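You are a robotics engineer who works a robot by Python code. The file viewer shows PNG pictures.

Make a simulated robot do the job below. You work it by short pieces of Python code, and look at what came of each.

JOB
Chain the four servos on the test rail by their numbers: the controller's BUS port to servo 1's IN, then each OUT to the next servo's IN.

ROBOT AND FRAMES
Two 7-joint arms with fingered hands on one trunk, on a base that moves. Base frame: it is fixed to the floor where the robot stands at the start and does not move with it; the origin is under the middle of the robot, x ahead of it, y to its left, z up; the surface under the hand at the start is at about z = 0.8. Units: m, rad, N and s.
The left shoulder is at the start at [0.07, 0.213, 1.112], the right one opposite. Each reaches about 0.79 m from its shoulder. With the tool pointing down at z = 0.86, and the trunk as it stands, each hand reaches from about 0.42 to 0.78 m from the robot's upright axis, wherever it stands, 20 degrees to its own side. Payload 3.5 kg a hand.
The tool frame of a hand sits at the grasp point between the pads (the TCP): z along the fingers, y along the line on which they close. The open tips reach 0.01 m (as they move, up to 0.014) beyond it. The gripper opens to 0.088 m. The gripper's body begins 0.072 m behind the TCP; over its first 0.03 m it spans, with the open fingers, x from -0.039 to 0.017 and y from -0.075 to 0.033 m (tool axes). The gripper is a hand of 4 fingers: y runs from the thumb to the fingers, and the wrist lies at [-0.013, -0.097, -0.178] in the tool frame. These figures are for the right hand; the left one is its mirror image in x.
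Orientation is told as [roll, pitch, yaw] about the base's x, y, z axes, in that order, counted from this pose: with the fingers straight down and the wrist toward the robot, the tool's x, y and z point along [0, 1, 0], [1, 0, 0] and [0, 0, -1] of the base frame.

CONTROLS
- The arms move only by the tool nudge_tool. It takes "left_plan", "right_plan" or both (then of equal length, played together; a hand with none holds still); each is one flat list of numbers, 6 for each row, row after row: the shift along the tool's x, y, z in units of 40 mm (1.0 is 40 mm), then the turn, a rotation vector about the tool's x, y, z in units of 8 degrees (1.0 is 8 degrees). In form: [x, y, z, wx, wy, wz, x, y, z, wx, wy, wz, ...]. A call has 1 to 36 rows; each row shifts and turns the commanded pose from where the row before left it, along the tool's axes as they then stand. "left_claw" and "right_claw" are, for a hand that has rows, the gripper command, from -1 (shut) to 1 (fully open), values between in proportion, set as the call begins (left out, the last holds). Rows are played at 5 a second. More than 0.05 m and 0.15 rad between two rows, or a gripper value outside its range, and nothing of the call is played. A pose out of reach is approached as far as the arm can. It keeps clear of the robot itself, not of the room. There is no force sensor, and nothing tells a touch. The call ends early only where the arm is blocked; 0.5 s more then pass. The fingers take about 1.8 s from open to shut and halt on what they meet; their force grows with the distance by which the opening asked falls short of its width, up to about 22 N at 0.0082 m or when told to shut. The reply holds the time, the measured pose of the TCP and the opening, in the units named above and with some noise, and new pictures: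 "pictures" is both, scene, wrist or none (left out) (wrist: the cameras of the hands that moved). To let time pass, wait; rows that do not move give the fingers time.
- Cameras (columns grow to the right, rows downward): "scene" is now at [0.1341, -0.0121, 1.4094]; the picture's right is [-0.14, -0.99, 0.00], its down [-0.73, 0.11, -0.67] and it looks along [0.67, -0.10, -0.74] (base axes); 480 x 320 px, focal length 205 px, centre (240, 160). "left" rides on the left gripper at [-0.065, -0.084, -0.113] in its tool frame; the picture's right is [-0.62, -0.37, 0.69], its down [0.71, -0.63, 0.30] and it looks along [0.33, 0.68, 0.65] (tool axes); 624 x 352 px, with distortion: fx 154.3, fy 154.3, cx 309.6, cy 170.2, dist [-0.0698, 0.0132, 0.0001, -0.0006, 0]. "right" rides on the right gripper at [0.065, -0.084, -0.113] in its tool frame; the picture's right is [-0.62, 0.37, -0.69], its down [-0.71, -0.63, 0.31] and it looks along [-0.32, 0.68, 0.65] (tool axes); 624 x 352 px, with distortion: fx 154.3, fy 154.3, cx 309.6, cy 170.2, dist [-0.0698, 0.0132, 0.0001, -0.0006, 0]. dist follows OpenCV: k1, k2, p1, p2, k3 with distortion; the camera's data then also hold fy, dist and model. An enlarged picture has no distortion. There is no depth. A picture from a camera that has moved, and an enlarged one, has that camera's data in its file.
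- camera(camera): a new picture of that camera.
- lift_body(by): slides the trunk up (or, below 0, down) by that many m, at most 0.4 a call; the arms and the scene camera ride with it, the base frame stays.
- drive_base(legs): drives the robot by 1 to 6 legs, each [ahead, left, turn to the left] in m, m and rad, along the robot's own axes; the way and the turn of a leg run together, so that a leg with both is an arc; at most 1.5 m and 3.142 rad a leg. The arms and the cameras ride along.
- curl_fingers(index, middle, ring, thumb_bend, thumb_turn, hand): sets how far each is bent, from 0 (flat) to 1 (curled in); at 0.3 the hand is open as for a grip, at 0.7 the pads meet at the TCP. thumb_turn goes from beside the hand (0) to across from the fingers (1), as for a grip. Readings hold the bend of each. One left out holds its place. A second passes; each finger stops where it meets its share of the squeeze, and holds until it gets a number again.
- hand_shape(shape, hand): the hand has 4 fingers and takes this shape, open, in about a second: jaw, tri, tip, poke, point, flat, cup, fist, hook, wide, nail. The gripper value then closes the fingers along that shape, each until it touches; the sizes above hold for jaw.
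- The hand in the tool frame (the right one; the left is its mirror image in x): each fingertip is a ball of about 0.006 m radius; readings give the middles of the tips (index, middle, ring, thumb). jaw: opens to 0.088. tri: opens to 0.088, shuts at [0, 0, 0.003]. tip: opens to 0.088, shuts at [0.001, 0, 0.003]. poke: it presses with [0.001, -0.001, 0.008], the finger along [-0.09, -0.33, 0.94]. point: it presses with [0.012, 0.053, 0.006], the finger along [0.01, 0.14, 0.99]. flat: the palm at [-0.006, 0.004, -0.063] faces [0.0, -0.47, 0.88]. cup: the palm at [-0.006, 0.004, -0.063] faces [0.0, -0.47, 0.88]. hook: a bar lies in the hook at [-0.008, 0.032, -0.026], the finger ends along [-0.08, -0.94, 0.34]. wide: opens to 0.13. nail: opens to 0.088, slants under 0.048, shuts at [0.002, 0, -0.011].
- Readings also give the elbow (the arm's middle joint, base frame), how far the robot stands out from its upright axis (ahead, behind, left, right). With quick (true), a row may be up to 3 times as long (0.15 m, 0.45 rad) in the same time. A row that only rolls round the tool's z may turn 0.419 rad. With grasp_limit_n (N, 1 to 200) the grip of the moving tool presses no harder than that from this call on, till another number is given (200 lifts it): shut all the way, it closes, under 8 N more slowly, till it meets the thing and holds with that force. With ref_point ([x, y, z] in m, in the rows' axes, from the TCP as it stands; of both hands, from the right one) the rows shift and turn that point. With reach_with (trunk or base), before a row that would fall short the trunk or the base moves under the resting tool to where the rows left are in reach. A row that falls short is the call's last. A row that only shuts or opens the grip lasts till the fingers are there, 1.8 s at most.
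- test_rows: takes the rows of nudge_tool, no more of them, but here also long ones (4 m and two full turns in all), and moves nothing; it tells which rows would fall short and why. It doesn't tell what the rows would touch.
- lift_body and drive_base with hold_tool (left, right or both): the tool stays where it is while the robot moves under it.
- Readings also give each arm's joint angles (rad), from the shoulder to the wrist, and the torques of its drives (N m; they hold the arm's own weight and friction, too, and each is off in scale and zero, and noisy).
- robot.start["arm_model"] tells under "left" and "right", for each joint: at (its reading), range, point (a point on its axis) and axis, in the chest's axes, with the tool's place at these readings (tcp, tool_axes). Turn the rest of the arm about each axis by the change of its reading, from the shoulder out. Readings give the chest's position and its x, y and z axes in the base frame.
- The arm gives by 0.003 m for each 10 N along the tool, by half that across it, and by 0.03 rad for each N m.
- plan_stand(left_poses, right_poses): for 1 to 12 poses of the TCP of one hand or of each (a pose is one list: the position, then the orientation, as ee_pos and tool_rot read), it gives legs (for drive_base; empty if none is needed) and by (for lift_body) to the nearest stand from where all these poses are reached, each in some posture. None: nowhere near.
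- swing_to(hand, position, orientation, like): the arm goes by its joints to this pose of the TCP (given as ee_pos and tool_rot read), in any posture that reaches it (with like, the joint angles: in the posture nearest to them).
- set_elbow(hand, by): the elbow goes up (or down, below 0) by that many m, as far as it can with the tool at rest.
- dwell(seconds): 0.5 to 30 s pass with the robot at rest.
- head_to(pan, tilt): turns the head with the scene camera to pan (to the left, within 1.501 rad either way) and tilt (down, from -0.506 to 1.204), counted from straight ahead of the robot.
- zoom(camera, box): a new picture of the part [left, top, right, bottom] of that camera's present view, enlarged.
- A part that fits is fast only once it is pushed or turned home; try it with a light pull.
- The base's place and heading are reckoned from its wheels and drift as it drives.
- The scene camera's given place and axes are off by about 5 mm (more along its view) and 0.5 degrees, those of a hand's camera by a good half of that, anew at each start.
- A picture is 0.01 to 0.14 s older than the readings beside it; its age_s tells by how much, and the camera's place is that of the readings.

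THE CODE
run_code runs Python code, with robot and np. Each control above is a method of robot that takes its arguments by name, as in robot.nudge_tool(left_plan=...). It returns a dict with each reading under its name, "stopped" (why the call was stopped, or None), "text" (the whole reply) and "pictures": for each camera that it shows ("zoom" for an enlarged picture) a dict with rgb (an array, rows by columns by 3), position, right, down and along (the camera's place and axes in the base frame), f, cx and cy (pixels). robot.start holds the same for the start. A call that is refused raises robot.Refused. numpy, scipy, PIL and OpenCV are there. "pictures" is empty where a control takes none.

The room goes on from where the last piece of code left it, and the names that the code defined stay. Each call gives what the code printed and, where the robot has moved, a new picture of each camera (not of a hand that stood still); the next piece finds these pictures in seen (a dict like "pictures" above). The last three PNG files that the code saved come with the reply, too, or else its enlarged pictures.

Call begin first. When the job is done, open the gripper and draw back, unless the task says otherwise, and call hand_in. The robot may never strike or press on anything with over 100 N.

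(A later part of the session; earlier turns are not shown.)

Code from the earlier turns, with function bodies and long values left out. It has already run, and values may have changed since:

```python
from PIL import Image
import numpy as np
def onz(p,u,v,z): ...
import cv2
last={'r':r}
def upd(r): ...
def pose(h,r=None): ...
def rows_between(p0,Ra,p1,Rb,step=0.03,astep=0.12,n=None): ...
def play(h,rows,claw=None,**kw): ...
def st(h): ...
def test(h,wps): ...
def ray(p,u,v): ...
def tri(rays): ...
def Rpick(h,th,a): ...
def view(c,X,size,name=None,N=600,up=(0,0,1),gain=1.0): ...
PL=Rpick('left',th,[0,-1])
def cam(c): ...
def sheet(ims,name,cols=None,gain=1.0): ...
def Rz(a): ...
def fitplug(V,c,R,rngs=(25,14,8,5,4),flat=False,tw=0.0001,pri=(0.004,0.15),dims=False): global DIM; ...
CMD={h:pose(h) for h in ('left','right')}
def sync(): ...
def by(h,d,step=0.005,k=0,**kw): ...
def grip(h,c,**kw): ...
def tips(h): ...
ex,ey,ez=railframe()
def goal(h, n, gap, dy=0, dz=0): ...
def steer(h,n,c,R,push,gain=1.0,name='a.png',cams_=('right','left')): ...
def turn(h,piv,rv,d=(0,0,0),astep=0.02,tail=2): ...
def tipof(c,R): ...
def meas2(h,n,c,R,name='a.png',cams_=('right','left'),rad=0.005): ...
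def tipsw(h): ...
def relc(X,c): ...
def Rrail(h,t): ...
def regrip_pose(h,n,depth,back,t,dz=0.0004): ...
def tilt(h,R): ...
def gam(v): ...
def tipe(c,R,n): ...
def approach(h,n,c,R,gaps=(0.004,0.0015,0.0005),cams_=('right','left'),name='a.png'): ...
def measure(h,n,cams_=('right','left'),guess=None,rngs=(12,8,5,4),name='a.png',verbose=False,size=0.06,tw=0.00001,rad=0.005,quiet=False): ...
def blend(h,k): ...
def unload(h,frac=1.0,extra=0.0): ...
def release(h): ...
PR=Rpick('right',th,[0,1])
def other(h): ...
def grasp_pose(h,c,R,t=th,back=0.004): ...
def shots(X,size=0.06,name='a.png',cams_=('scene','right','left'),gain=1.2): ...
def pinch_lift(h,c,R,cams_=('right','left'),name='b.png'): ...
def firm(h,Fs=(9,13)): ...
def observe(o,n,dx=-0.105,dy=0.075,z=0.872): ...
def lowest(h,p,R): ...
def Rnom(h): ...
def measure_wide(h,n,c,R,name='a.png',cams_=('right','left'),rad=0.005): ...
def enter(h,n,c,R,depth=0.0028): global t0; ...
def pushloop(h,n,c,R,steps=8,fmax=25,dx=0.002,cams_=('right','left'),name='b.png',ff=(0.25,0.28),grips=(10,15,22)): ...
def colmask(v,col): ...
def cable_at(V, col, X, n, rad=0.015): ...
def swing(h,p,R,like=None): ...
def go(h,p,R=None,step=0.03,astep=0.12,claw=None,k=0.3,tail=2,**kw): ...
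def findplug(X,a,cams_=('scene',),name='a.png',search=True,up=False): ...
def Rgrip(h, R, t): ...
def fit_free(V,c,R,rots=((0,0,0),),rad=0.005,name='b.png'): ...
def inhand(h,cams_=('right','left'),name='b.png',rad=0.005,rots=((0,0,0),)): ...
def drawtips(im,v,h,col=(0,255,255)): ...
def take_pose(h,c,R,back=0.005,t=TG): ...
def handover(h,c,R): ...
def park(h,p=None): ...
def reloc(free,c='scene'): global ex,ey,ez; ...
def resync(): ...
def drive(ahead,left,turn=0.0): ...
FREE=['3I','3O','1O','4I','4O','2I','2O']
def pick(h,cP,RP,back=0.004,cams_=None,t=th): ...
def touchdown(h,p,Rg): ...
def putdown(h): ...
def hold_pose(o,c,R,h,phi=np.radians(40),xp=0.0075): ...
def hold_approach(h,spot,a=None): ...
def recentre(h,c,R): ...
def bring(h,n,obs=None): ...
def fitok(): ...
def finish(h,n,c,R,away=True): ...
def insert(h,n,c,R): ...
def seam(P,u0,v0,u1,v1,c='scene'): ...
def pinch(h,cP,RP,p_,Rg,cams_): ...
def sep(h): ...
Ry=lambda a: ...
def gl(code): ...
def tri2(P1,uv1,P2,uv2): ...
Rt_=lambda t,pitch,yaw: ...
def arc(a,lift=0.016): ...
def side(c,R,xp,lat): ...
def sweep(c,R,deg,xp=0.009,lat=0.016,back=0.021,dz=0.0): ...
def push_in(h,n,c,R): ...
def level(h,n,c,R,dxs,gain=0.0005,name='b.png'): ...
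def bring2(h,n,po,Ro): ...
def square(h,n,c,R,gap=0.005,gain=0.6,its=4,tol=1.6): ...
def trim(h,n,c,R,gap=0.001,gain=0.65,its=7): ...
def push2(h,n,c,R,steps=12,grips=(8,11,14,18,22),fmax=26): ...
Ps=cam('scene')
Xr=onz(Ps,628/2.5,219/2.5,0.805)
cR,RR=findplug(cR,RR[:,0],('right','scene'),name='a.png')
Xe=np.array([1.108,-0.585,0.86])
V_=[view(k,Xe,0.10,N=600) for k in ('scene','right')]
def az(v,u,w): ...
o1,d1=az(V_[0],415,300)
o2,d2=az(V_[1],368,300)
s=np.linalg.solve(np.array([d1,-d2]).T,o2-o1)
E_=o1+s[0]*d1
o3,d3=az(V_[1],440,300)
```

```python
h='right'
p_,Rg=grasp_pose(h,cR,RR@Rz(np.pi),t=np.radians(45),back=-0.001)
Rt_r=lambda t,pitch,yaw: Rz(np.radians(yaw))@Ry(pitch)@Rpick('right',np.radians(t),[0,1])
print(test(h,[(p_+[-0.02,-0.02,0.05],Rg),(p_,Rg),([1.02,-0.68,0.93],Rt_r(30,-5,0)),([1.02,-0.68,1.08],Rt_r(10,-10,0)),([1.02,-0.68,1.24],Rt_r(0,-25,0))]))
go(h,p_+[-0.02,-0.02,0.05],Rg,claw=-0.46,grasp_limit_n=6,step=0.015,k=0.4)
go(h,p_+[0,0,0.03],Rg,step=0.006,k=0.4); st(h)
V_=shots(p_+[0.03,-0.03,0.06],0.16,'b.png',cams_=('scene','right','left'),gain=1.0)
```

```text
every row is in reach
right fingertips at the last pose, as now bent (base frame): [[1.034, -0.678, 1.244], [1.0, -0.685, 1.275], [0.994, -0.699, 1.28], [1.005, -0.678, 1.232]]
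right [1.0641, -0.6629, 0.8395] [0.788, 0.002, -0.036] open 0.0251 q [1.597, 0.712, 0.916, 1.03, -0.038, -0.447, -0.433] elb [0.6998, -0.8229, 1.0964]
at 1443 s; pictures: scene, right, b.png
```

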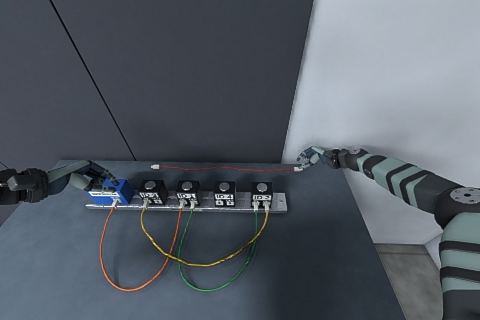

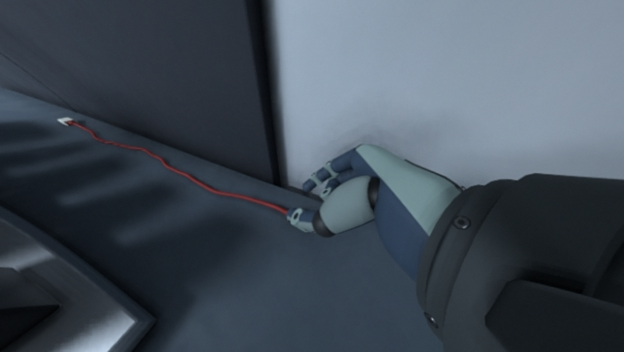

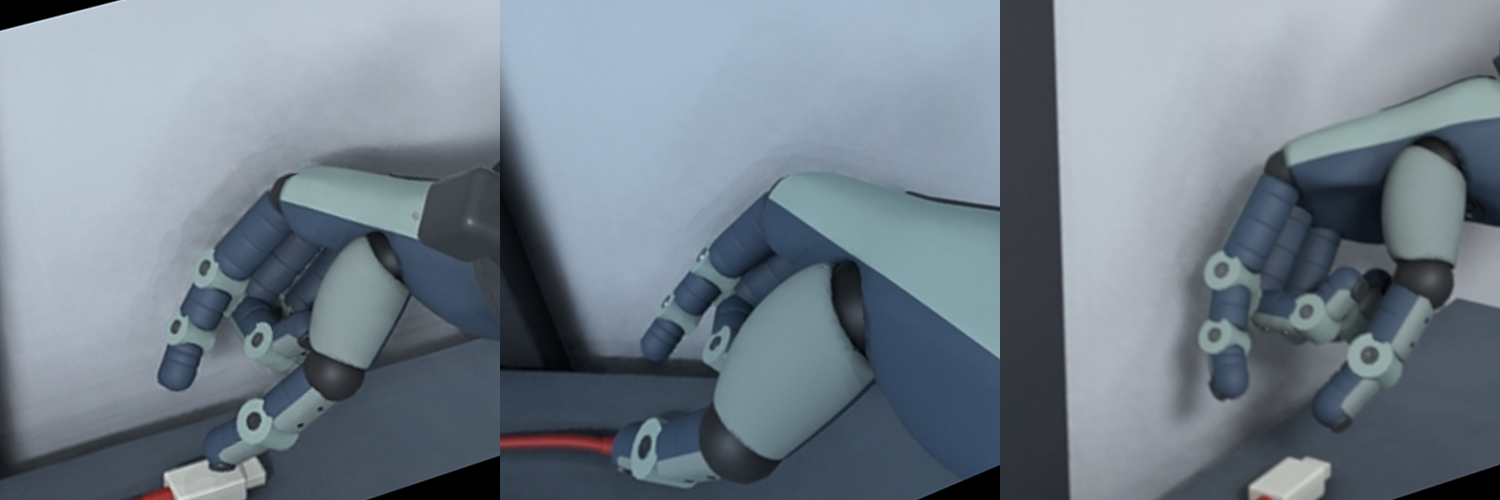

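```python
c,R=pinch(h,cR,RR,p_,Rg,('right','left')); print(sep(h))
pm,Rm=pose(h); print([((R.T@(pm+Rm@t-c))*1000).round(1) for t in tips(h)])
```

```text
down to 0.8079 [-0.3, -0.3, -1.3, -1.9, -3.3]
tips (array([0.0001, 0.0134, 0.0034]), array([ 0.0009, -0.0109,  0.0028]))
fit score 0.54 (0, 0, 0) [(88, 0.48), (81, 0.49)] miss [0.2, 0.2]
moved in hand [0.6 2.4 0.3] [ 2.1 -2.3 -0.5] tips [[-2.1, 11.5, 2.3], [-2.0, -12.7, 4.1]]
24.3
[array([-1.1, 11.9,  0.6]), array([ -1. , -12.4,   2.5])]
at 1458 s; pictures: scene, right, b.png
```

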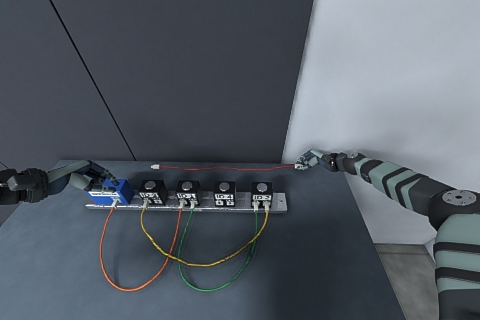

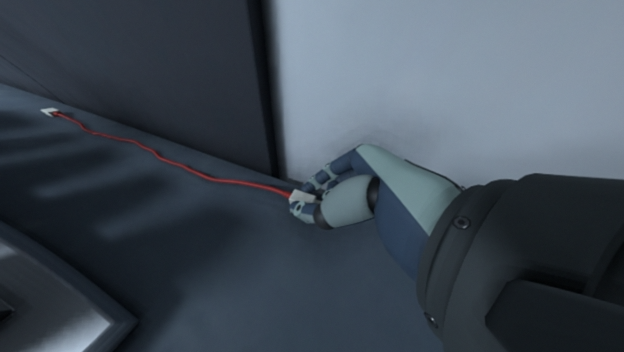

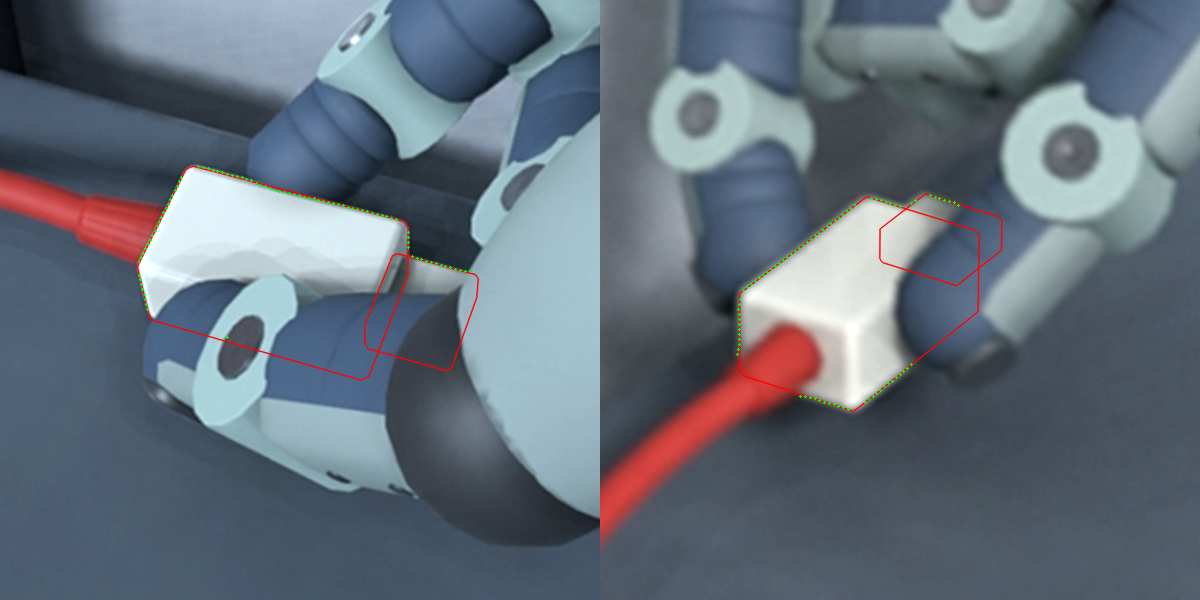

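```python
go(h,[1.04,-0.67,0.86],Rt_r(40,0,0),step=0.008,astep=0.04)
go(h,[1.02,-0.68,0.95],Rt_r(28,-5,0),step=0.012,astep=0.05,tail=0); go(h,[1.02,-0.68,1.10],Rt_r(10,-10,0),step=0.012,astep=0.05); print(sep(h))
r=upd(robot.lift_body(by=0.16,hold_tool='right')); sync(); print(r['trunk travel left (down, up)']); st(h)
W=[([1.01,-0.68,1.28],Rt_r(0,-22,0)),([1.0,-0.68,1.33],Rt_r(0,-28,0)),([0.99,-0.66,1.40],Rt_r(0,-35,0)),([0.97,-0.66,1.43],Rt_r(0,-42,0))]
print(test(h,W).split('\n')[0])
go(h,*W[0],step=0.010,astep=0.04); go(h,*W[1],step=0.005,astep=0.04); print(sep(h))
```

```text
24.3
[-0.829, 0.011]
right [1.0203, -0.6804, 1.1002] [0.177, -0.175, 0.001] open 0.0137 q [2.21, 0.766, 0.693, 1.662, 0.454, 0.112, -0.648] elb [0.6539, -0.8319, 1.3813]
every row is in reach
24.3
at 1476 s; pictures: scene, right, left
```

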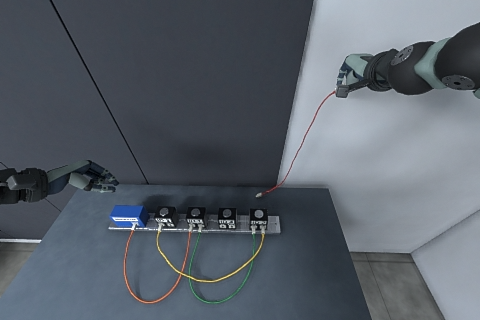

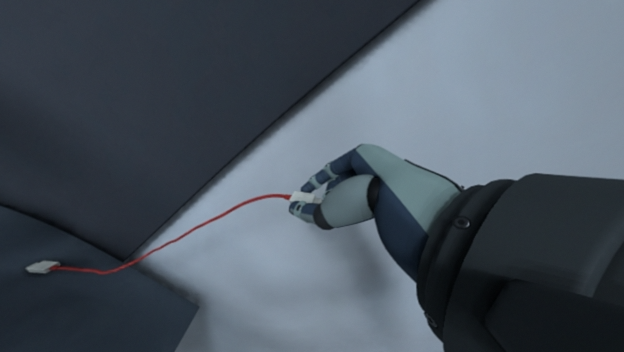

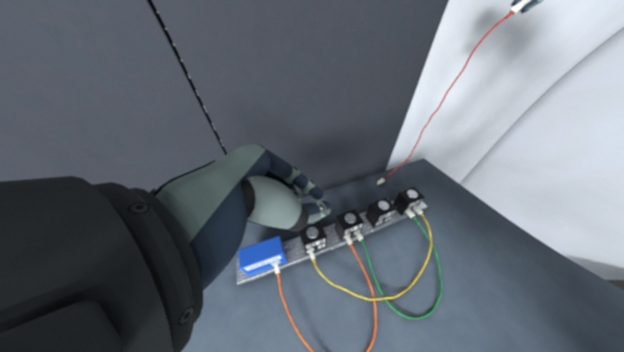

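```python
go(h,[1.0,-0.69,1.37],Rt_r(0,-32,0),step=0.004,astep=0.03,tail=0); go(h,[0.99,-0.70,1.43],Rt_r(0,-40,0),step=0.005,astep=0.03); r=upd(robot.dwell(seconds=1.5)); print(sep(h)); st(h)
```

```text
24.3
right [0.9907, -0.6997, 1.4304] [-0.005, -0.696, 0.002] open 0.0137 q [2.758, 0.822, 0.934, 1.709, 0.826, 0.194, -0.735] elb [0.5564, -0.8398, 1.4614]
at 1484 s; pictures: scene, right
```

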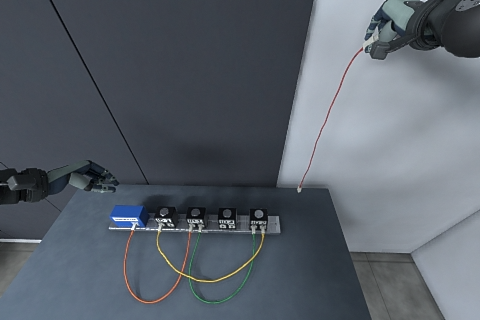

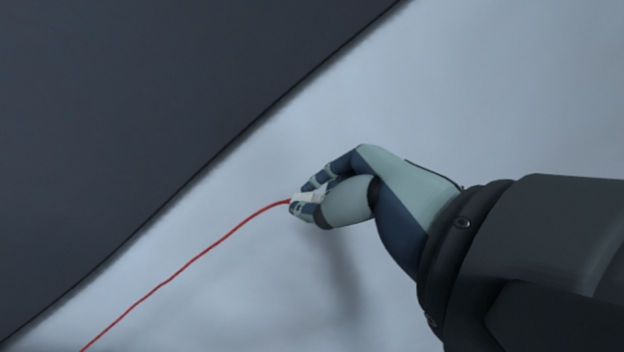

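```python
bx,by_,_=last['r']['robot x, y, heading']
go('left',[bx+0.40,by_+0.45,1.18],PL)
r=upd(robot.drive_base(legs=[[-0.37,0,0]])); sync(); print(r['robot x, y, heading'],sep(h)); r=upd(robot.dwell(seconds=1.5))
bx,by_,_=last['r']['robot x, y, heading']
W=[([bx+0.56,by_-0.05,1.43],Rt_r(0,-42,12)),([bx+0.55,by_+0.12,1.43],Rt_r(0,-42,25))]
tt=test(h,W); print(tt.split('\n')[0])
if tt.startswith('every'):
    go(h,*W[0],step=0.012,astep=0.04,tail=0); go(h,*W[1],step=0.012,astep=0.04); print(sep(h)); st(h)
```

```text
[0.0146, -0.4263, -0.017] 24.3
every row is in reach
24.3
right [0.5653, -0.3063, 1.4323] [-0.003, -0.731, 0.438] open 0.0136 q [2.616, 0.077, 1.225, 1.515, 0.735, 0.209, -0.342] elb [0.2393, -0.6376, 1.5163]
at 1505 s; pictures: scene, right, left
```

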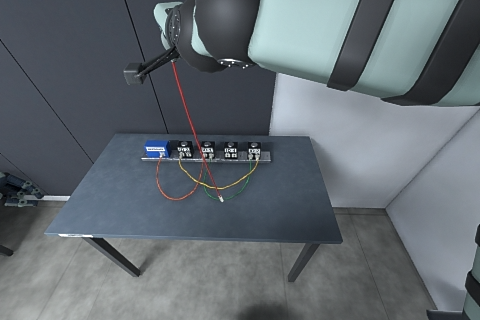

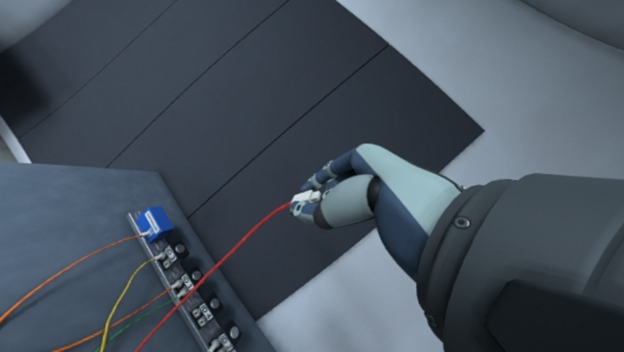

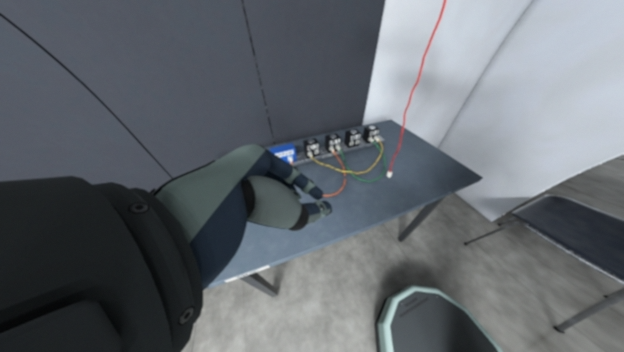

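```python
r=upd(robot.drive_base(legs=[[0,0.26,0]])); sync(); print(r['robot x, y, heading'],sep(h)); r=upd(robot.dwell(seconds=4)); st(h)
def tailpos(guess,size=0.16,name='b.png'):
    V_=[view(k,guess,size,N=500) for k in ('scene','left')]; rays=[]
    for v in V_:
        im=v['rgb'].astype(int); m=((im.min(2)>150)&(np.ptp(im,axis=2)<45)).astype(np.uint8); nn,lab,stt,cen=cv2.connectedComponentsWithStats(m)
        ok_=[i for i in range(1,nn) if 200<stt[i,4]<6000]
        if not ok_: sheet(V_,name); return None
        i=min(ok_,key=lambda i:np.linalg.norm(cen[i]-250)); rays.append(ray(v,*cen[i]))
    sheet(V_,name); return tri(rays)
print(tailpos(CMD[h][0]+[0.02,0.03,-0.55])); r=upd(robot.dwell(seconds=0.5)); print(tailpos(CMD[h][0]+[0.02,0.03,-0.55]))
```

```text
[0.0213, -0.1688, -0.024] 24.3
right [0.5729, -0.0537, 1.4327] [-0.003, -0.735, 0.432] open 0.0136 q [2.615, 0.077, 1.223, 1.513, 0.733, 0.208, -0.344] elb [0.2474, -0.3785, 1.5191]
(array([ 0.6074584 , -0.02438591,  0.87527194]), [0.0008, 0.0008])
(array([ 0.60876519, -0.03014694,  0.87291153]), [0.0008, 0.0008])
at 1521 s; pictures: scene, right, left, b.png
```

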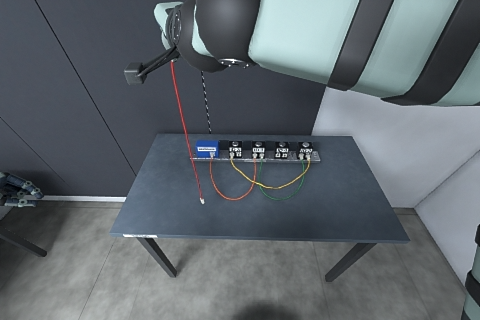

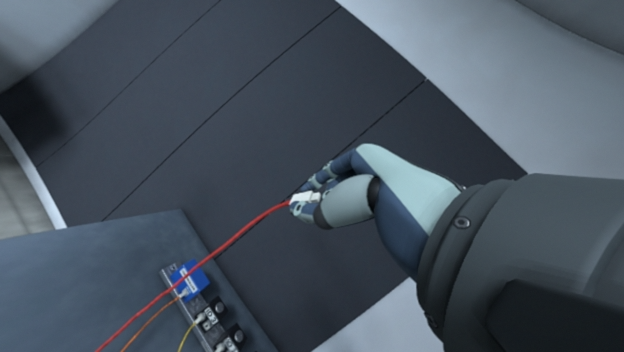

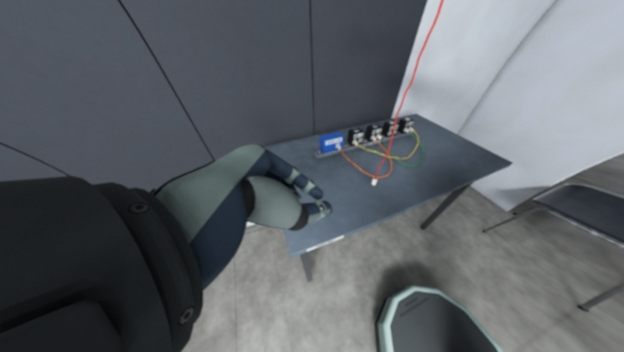

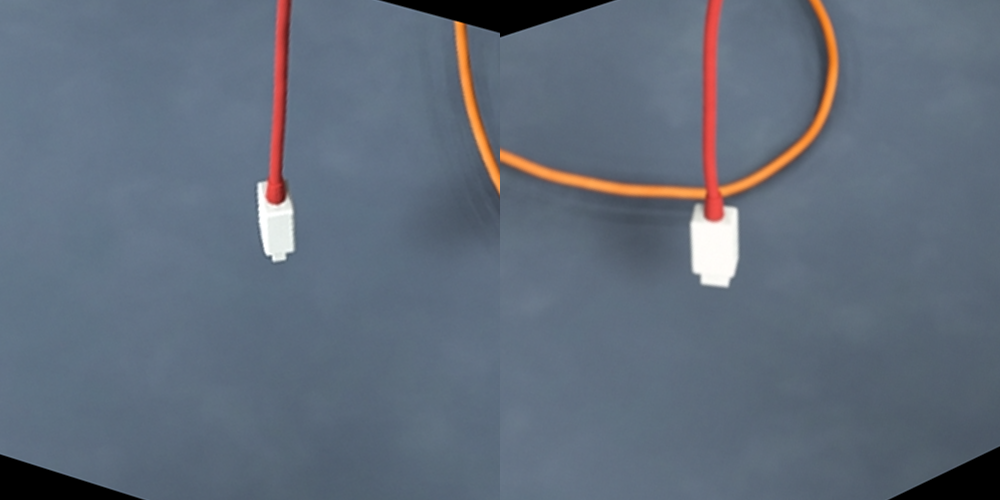

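```python
W=[([0.565,-0.054,1.387],Rt_r(0,-42,25)),([0.565,-0.15,1.372],Rt_r(0,-40,18)),([0.57,-0.235,1.348],Rt_r(0,-36,10)),([0.575,-0.33,1.27],Rt_r(3,-28,5)),([0.585,-0.43,1.16],Rt_r(10,-15,0))]
tt=test(h,W); print(tt.split('\n')[0])
go(h,*W[0],step=0.006)
rows=[]; p0,Ra=CMD[h]
for p1,Rb in W[1:3]: rows+=rows_between(p0,Ra,np.array(p1),Rb,0.010,0.04); p0,Ra=np.array(p1),Rb
play(h,rows); CMD[h]=(p0,Ra); print(sep(h))
V_=shots(np.array([0.60,-0.10,0.82]),0.25,'b.png',cams_=('scene','left'),gain=1.0)
```

```text
every row is in reach
24.3
at 1535 s; pictures: scene, right, b.png
```

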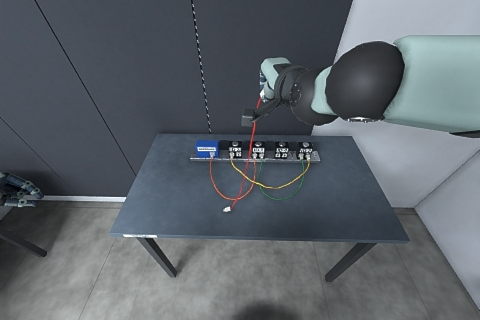

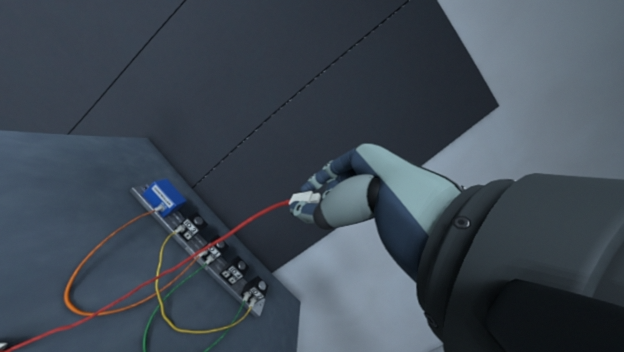

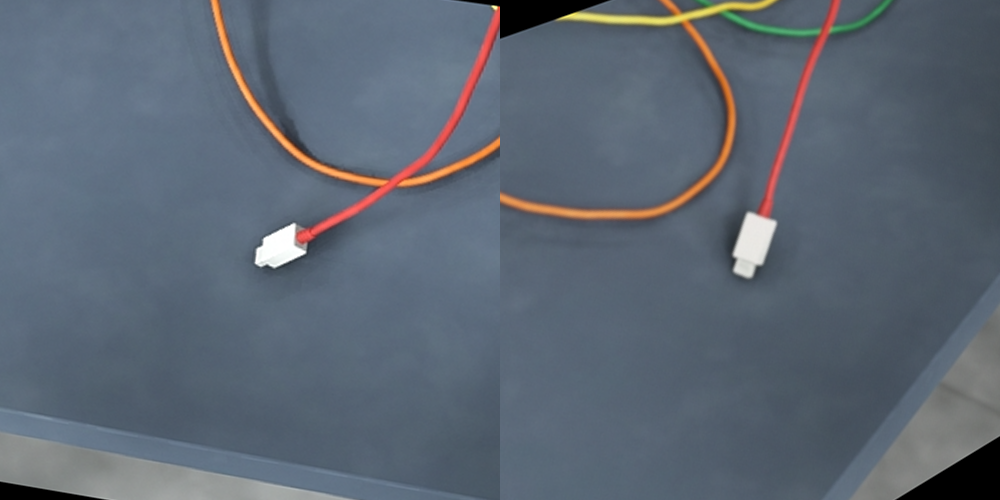

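```python
go(h,[0.575,-0.335,1.28],Rt_r(3,-28,5),step=0.010,astep=0.04,tail=0); go(h,[0.585,-0.445,1.17],Rt_r(10,-15,0),step=0.010,astep=0.04)
r=upd(robot.drive_base(legs=[[0.03,-0.13,0]],hold_tool='right')); sync(); print(r['robot x, y, heading'],r['stopped'])
r=upd(robot.lift_body(by=-0.16,hold_tool='right')); sync(); print(r['trunk travel left (down, up)'],sep(h)); st(h)
W=[([0.595,-0.545,1.04],Rt_r(25,-5,0)),([0.60,-0.625,0.92],Rt_r(40,0,0)),([0.60,-0.66,0.84],Rt_r(48,0,0))]
tt=test(h,W); print(tt.split('\n')[0])
if tt.startswith('every'):
    for w in W[:2]: go(h,*w,step=0.010,astep=0.04,tail=0)
    print(sep(h))
```

```text
[0.0473, -0.2903, -0.025] None
[-0.669, 0.171] 24.3
right [0.5861, -0.4428, 1.1695] [0.172, -0.26, -0.003] open 0.0136 q [2.683, 0.609, 1.005, 1.827, 0.949, -0.108, -0.286] elb [0.2346, -0.6601, 1.3296]
every row is in reach
24.3
at 1560 s; pictures: scene, right, left
```

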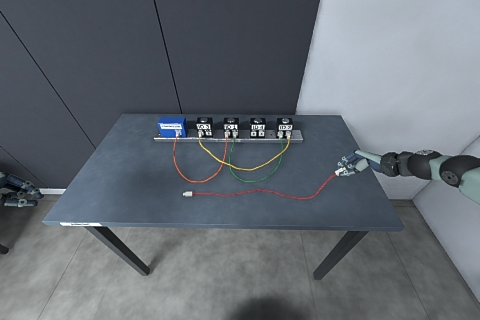

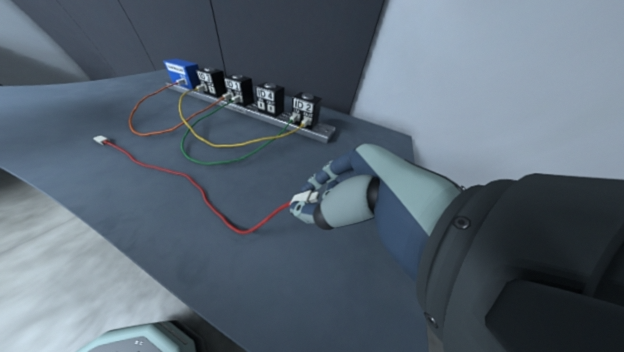

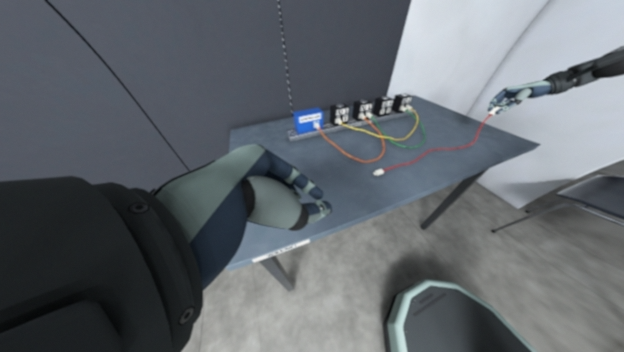

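```python
go(h,[0.60,-0.665,0.84],Rt_r(48,0,0),step=0.008,astep=0.04); go(h,[0.60,-0.668,0.816],step=0.004,k=0)
grip(h,-0.45); play(h,[0.]*12); by(h,[0,-0.02,0.05],step=0.008,k=0.3)
bx,by_,_=last['r']['robot x, y, heading']
go(h,[bx+0.50,by_-0.30,0.98],PR); go('left',[bx+0.50,by_+0.30,0.98],PL)
drive(0.075,0.13); reloc(FREE)
Ps=cam('scene'); Image.fromarray(cv2.resize(Ps['rgb'],None,fx=2.5,fy=2.5,interpolation=cv2.INTER_CUBIC)).save('a.png')
```

```text
base [0.1255, -0.1615, -0.034]
reloc 3 shift [-3.4 -6.6] turn -0.0048 res 0.1
at 1579 s; pictures: scene, right, left, a.png
```

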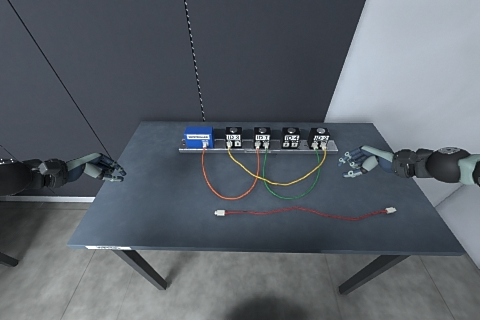

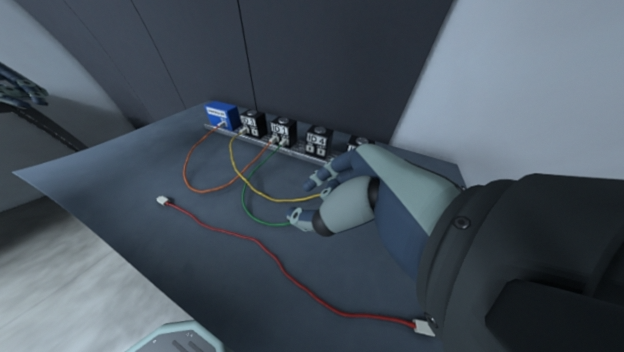

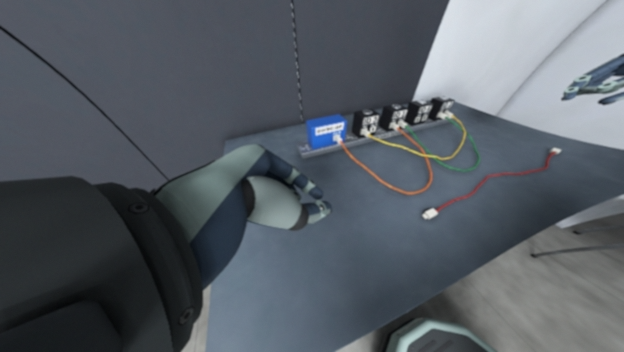

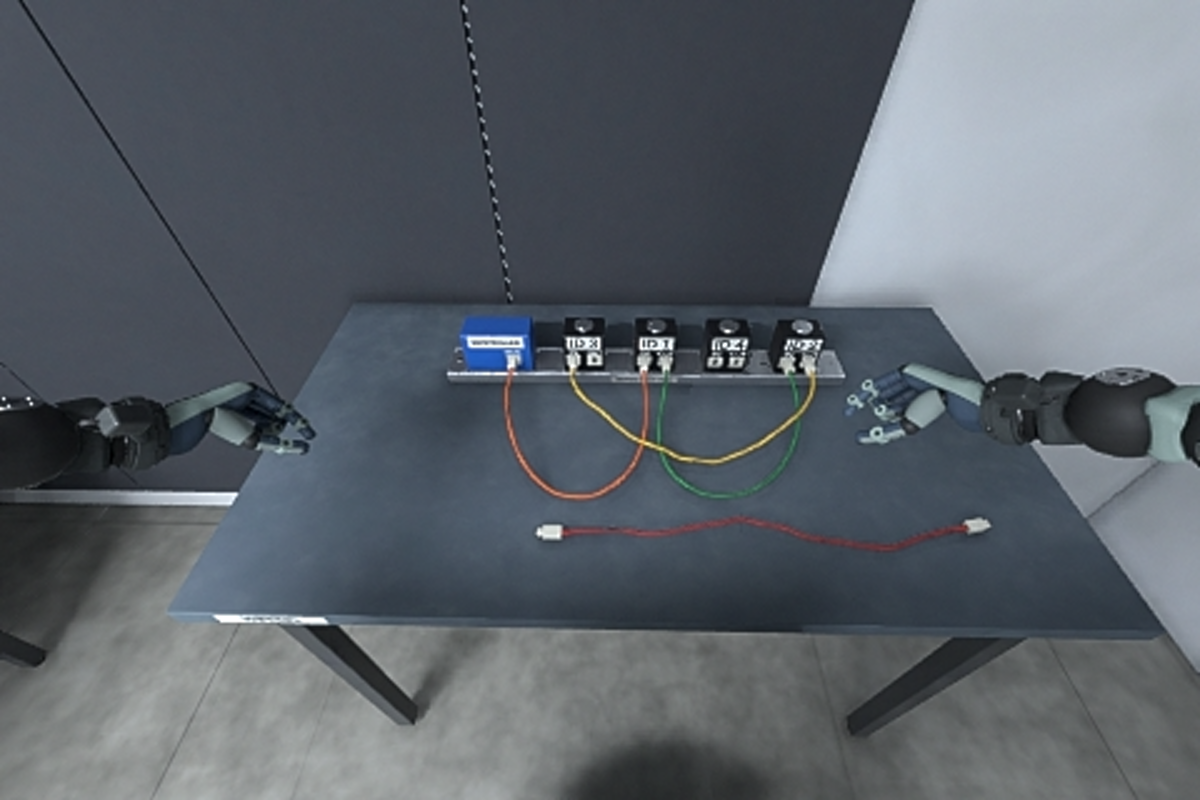

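```python
X=onz(Ps,220,213,0.805); print(X)
go('left',[X[0]+0.02,X[1]+0.15,0.875],PL)
cP,RP=findplug(X,[0,1],('scene','left'))
h='right'; p_,Rg=grasp_pose(h,cP,RP)
tt=test(h,[(p_+[0,0,0.09],Rg),(p_,Rg)]); print(tt)
if tt.startswith('every') and all(q[0]>90 and q[1]<1 for q in fitplug.q): c,R=pick(h,cP,RP); print(sep(h))
```

```text
[ 0.60885606 -0.11592548  0.805     ]
plug [ 0.6094 -0.1201  0.805 ] dir 87.8 score 0.89 [(133, 0.49), (116, 0.02)] [[6.8, 2.5, -12.2], [-0.0, -0.1, 0.2]]
every row is in reach
right fingertips at the last pose, as now bent (base frame): [[0.627, -0.123, 0.807], [0.604, -0.157, 0.832], [0.601, -0.173, 0.828], [0.59, -0.123, 0.808]]
down to 0.8079 [0.0, -0.7, -0.8, -1.5, -3.3]
tips (array([0.0013, 0.0121, 0.0041]), array([ 0.0011, -0.0114,  0.0024]))
fit score 0.66 (0, 0, 0) [(115, 0.47), (115, 0.36)] miss [0.4, 0.4]
moved in hand [ 1.5 -2.2 -1.5] [-0.8 -1.5  4. ] tips [[-4.2, -10.2, 4.7], [-3.8, 13.3, 6.1]]
23.6
at 1598 s; pictures: scene, right, left, a.png, b.png
```

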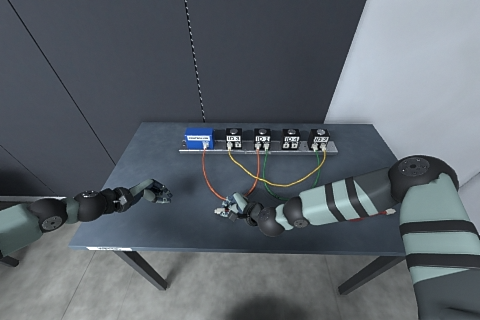

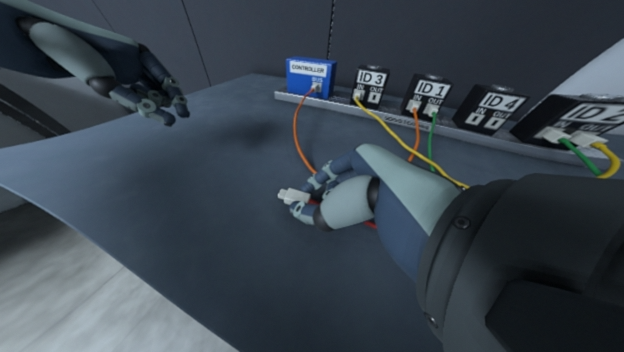

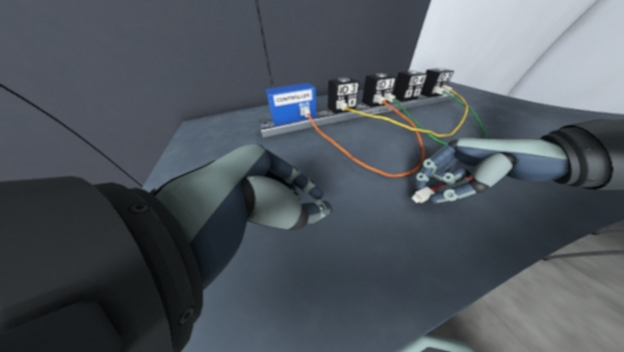

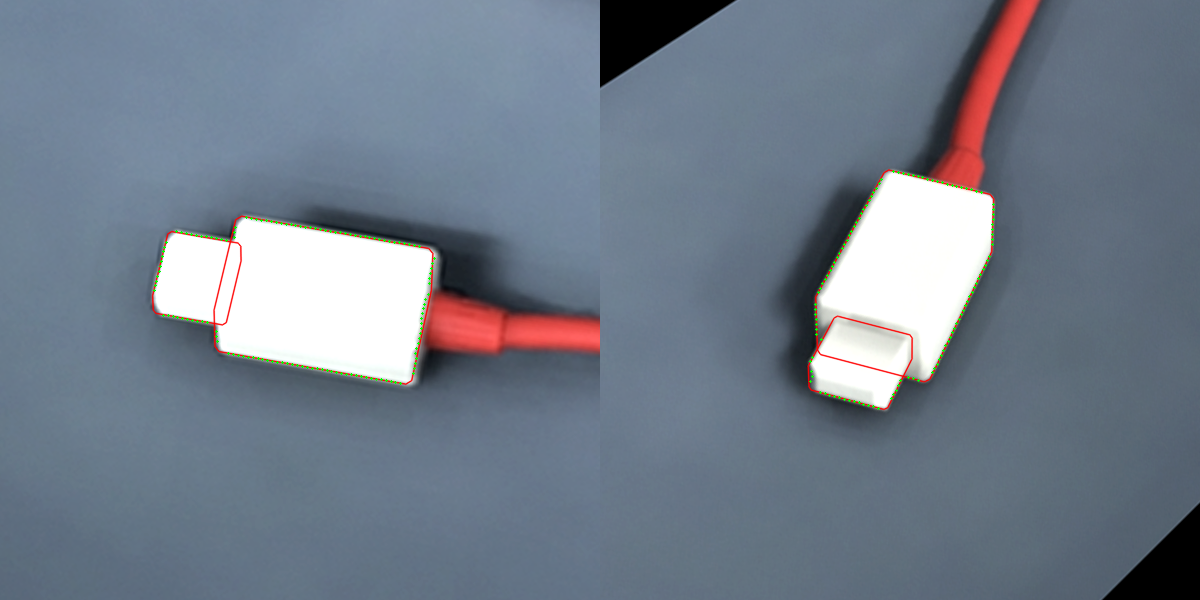

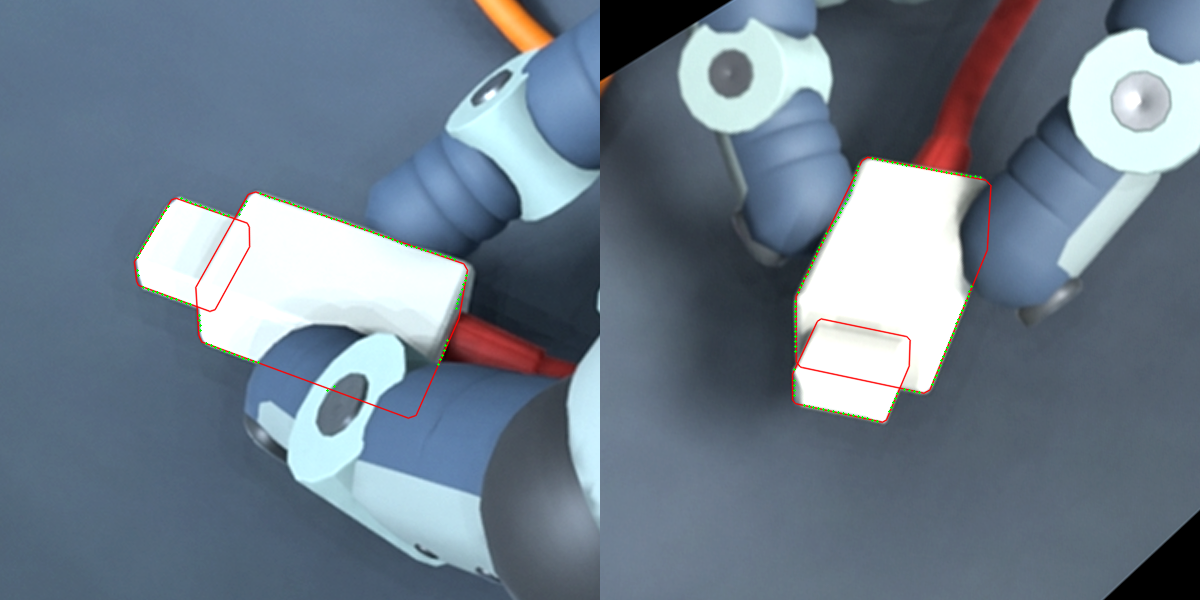

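```python
c,R=hold_approach(h,[0.63,-0.13,0.89],[0,1]); print(sep(h))
```

```text
every row is in reach
fit score 0.62 (0, -6, 0) [(123, 0.57), (45, 0.05)] miss [0.2, 0.2]
moved in hand [-0.2  1.7  3.5] [ 0.6 -6.8  1.2] tips [[-4.1, -11.8, 1.8], [-3.1, 11.7, 2.9]]
fit score 0.43 (0, 0, 0) [(84, 0.49), (55, 0.14)] miss [0.0, 0.0]
moved in hand [-0.8 -0.7 -0.8] [-0.5  0.1 -0.9] tips [[-3.1, -11.2, 2.4], [-2.5, 12.3, 3.8]]
holder tips [[7.9, 1.1, -15.6], [8.2, 0.5, 18.1]]
23.6
at 1611 s; pictures: scene, right, left, a.png, b.png
```

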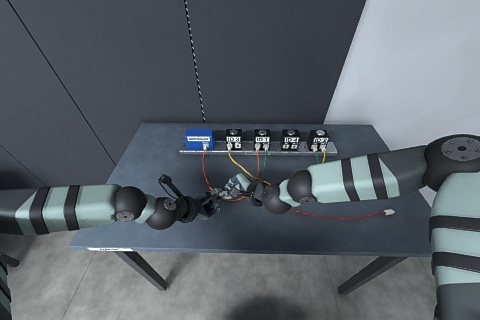

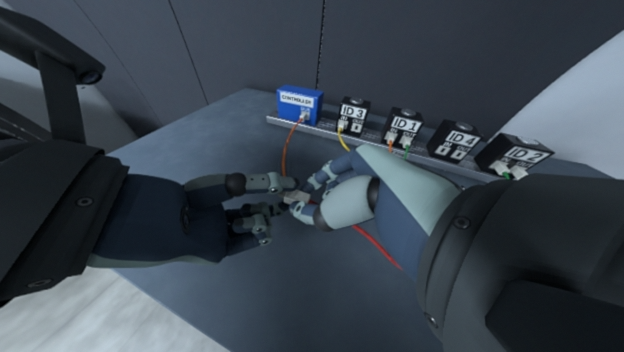

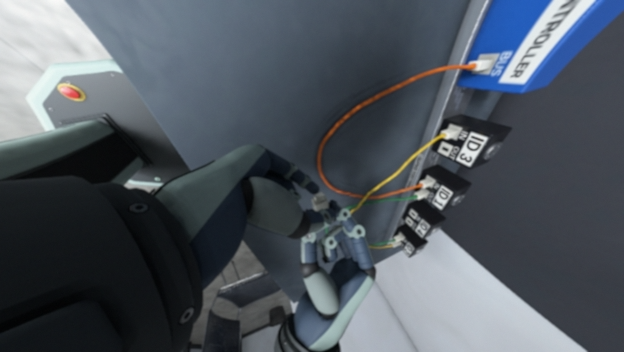

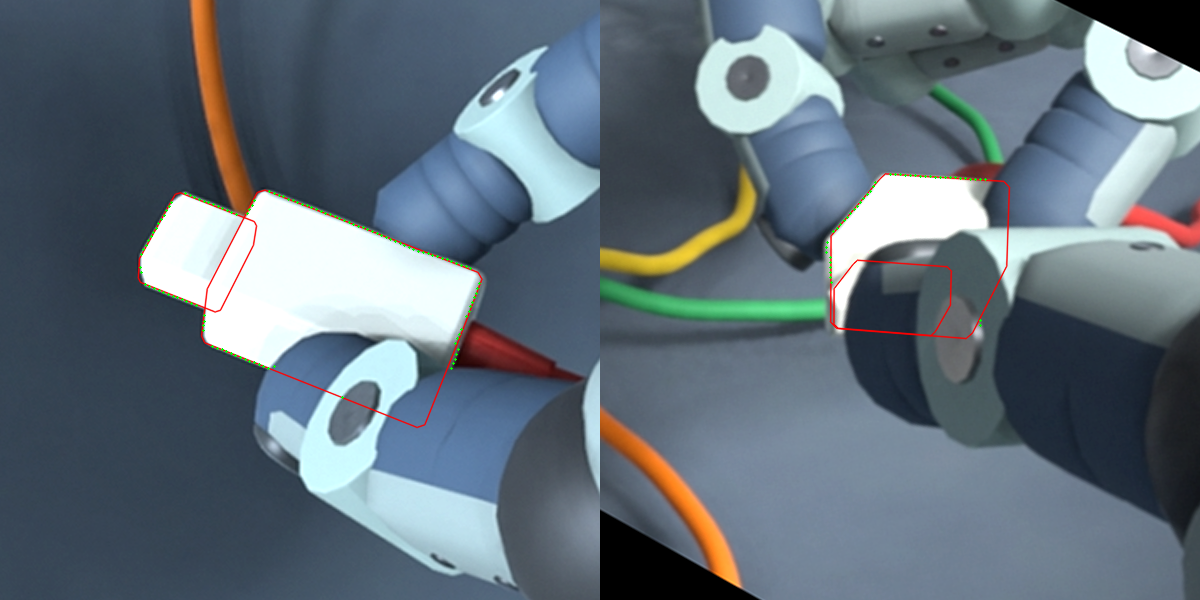

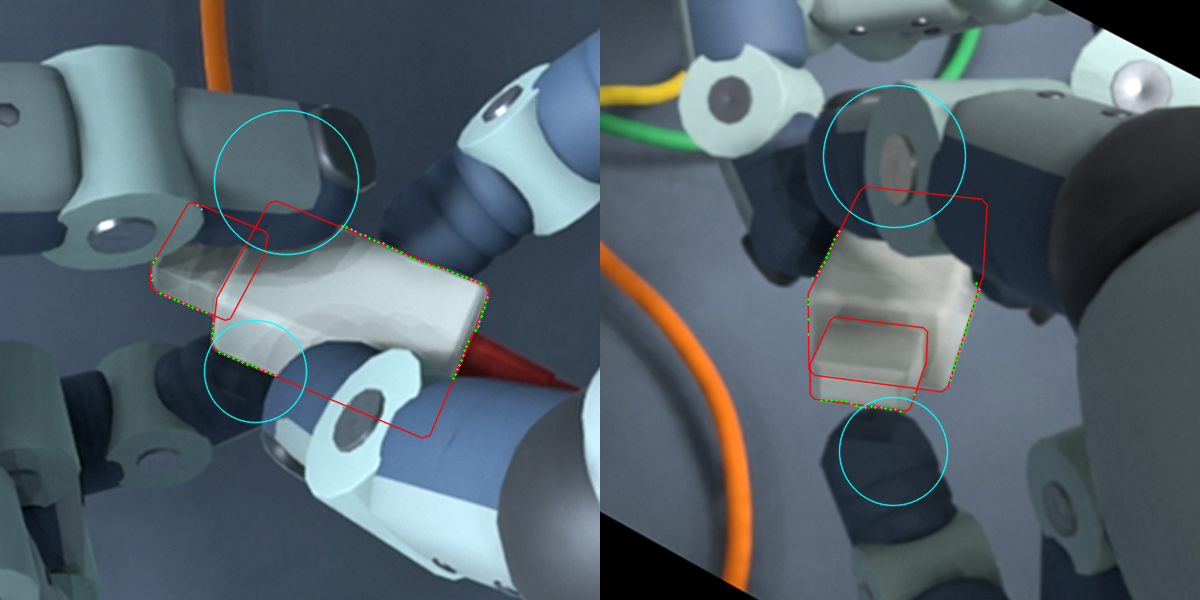

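```python
c,R=recentre(h,c,R)
```

```text
holder (array([-0.002 ,  0.0082,  0.0044]), array([-0.0002, -0.0103,  0.0024]))
fit score 0.39 (0, 5, 0) [(94, 0.45), (38, 0.24)] miss [0.8, 0.8]
moved in hand [-0.9 -1.  -0.5] [-3.1  1.3  1.8] tips [[8.0, -1.6, -8.6], [8.4, -1.4, 9.2]]
fit score 0.36 (0, 0, 0) [(76, 0.43), (45, 0.41)] miss [0.2, 0.2]
moved in hand [ 0.6 -0.7 -0.5] [ 1.2  0.8 -0.1] tips [[7.5, -1.1, -7.9], [7.7, -0.5, 9.8]]
taker tips [[-5.8, -17.7, 0.9], [-4.6, 17.8, 1.2]]
at 1620 s; pictures: scene, right, left, a.png, b.png
```

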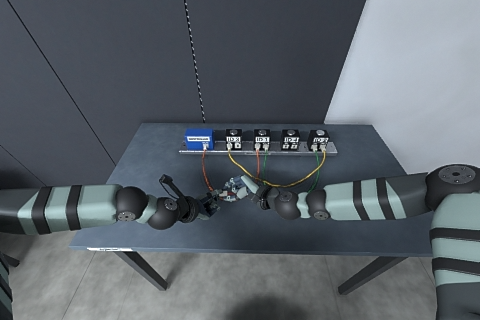

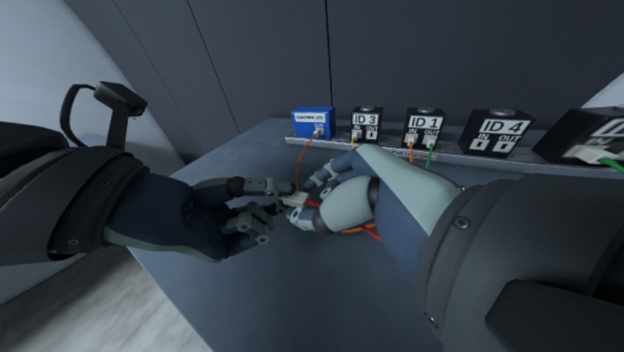

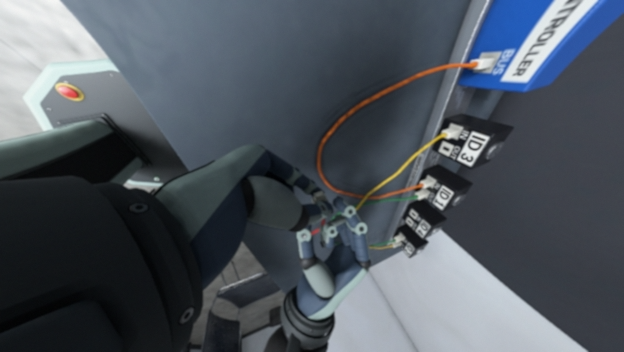

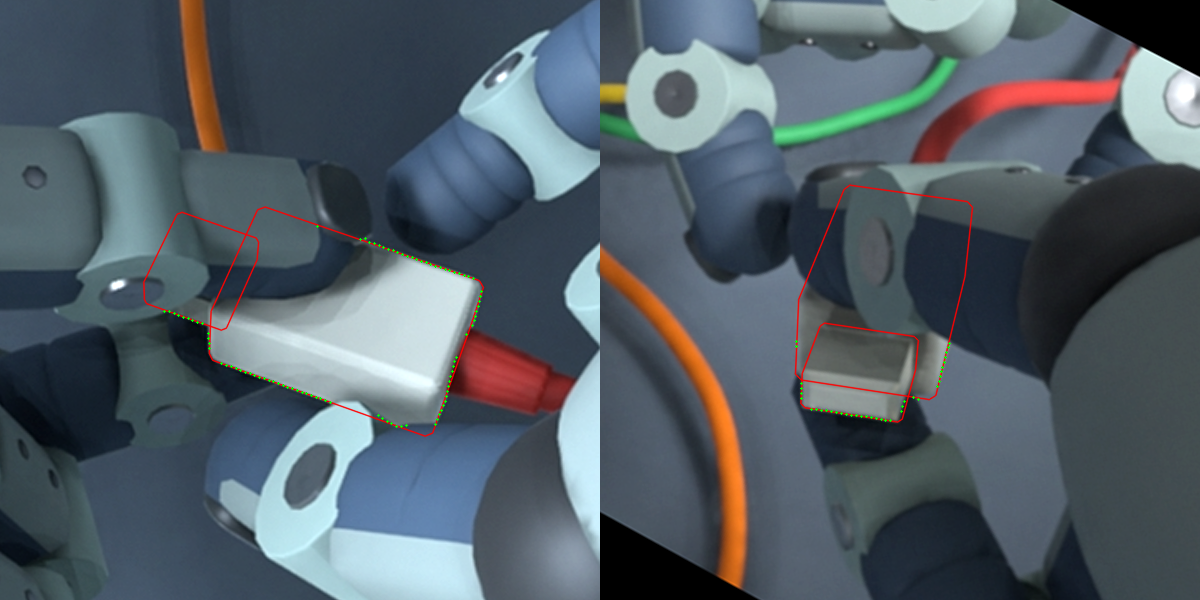

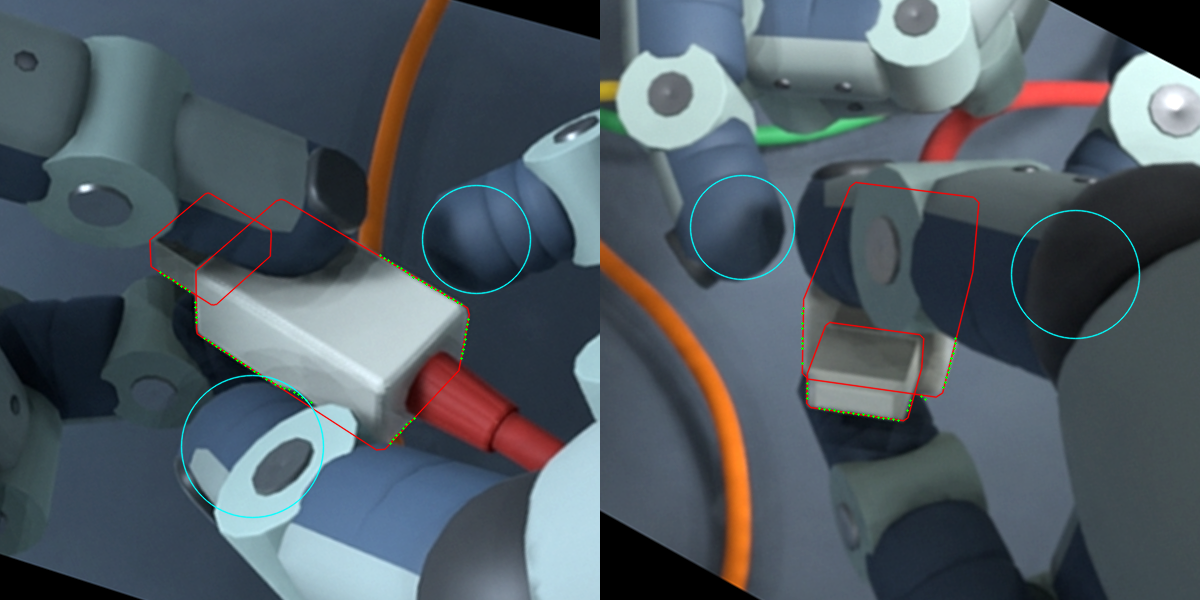

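```python
c,R=handover(h,c,R)
go('left',[0.62,0.06,0.96],claw=-0.9); by(h,[0,0,0.02],step=0.008)
drive(0.08,0.0); reloc(FREE); print(sep(h))
n='3O'; DZ=0.00015
p_,R_=goal(h,n,0.018,dz=DZ); po,Ro=observe('left',n,dx=-0.10,dy=0.085,z=0.882)
w=p_-ex*0.03+ez*0.06
print(test(h,[(w,R_),(p_,R_)]).split('\n')[0],lowest(h,p_,R_))
away=np.array([0.74,0.0,0.96]); go('left',away,Ro)
go(h,w,R_,step=0.012,astep=0.08); go(h,p_+ez*0.035,R_,step=0.008); print(sep(h))
go('left',po+[0,0.02,0.04],Ro)
V_=shots(p_-ex*0.04-ey*0.02+ez*0.01,0.22,'c.png',gain=1.3)
```

```text
taken (array([0.0012, 0.0111, 0.0036]), array([-0.0001, -0.0123,  0.0031]))
fit score 0.69 (0, 0, 0) [(108, 0.44), (84, 0.42)] miss [0.6, 0.6]
moved in hand [-0.4  1.   0.1] [-1.8 -1.3  0.6] tips [[-4.4, -11.8, 0.9], [-5.4, 11.6, 0.4]]
base [0.2093, -0.1686, -0.032]
reloc 3 shift [ 0.9 -0.1] turn -0.0010 res 0.07
21.4
every row is in reach (np.float64(0.8094), array([ 0.797, -0.301,  0.929]))
21.4
at 1647 s; pictures: scene, right, left, b.png, c.png
```

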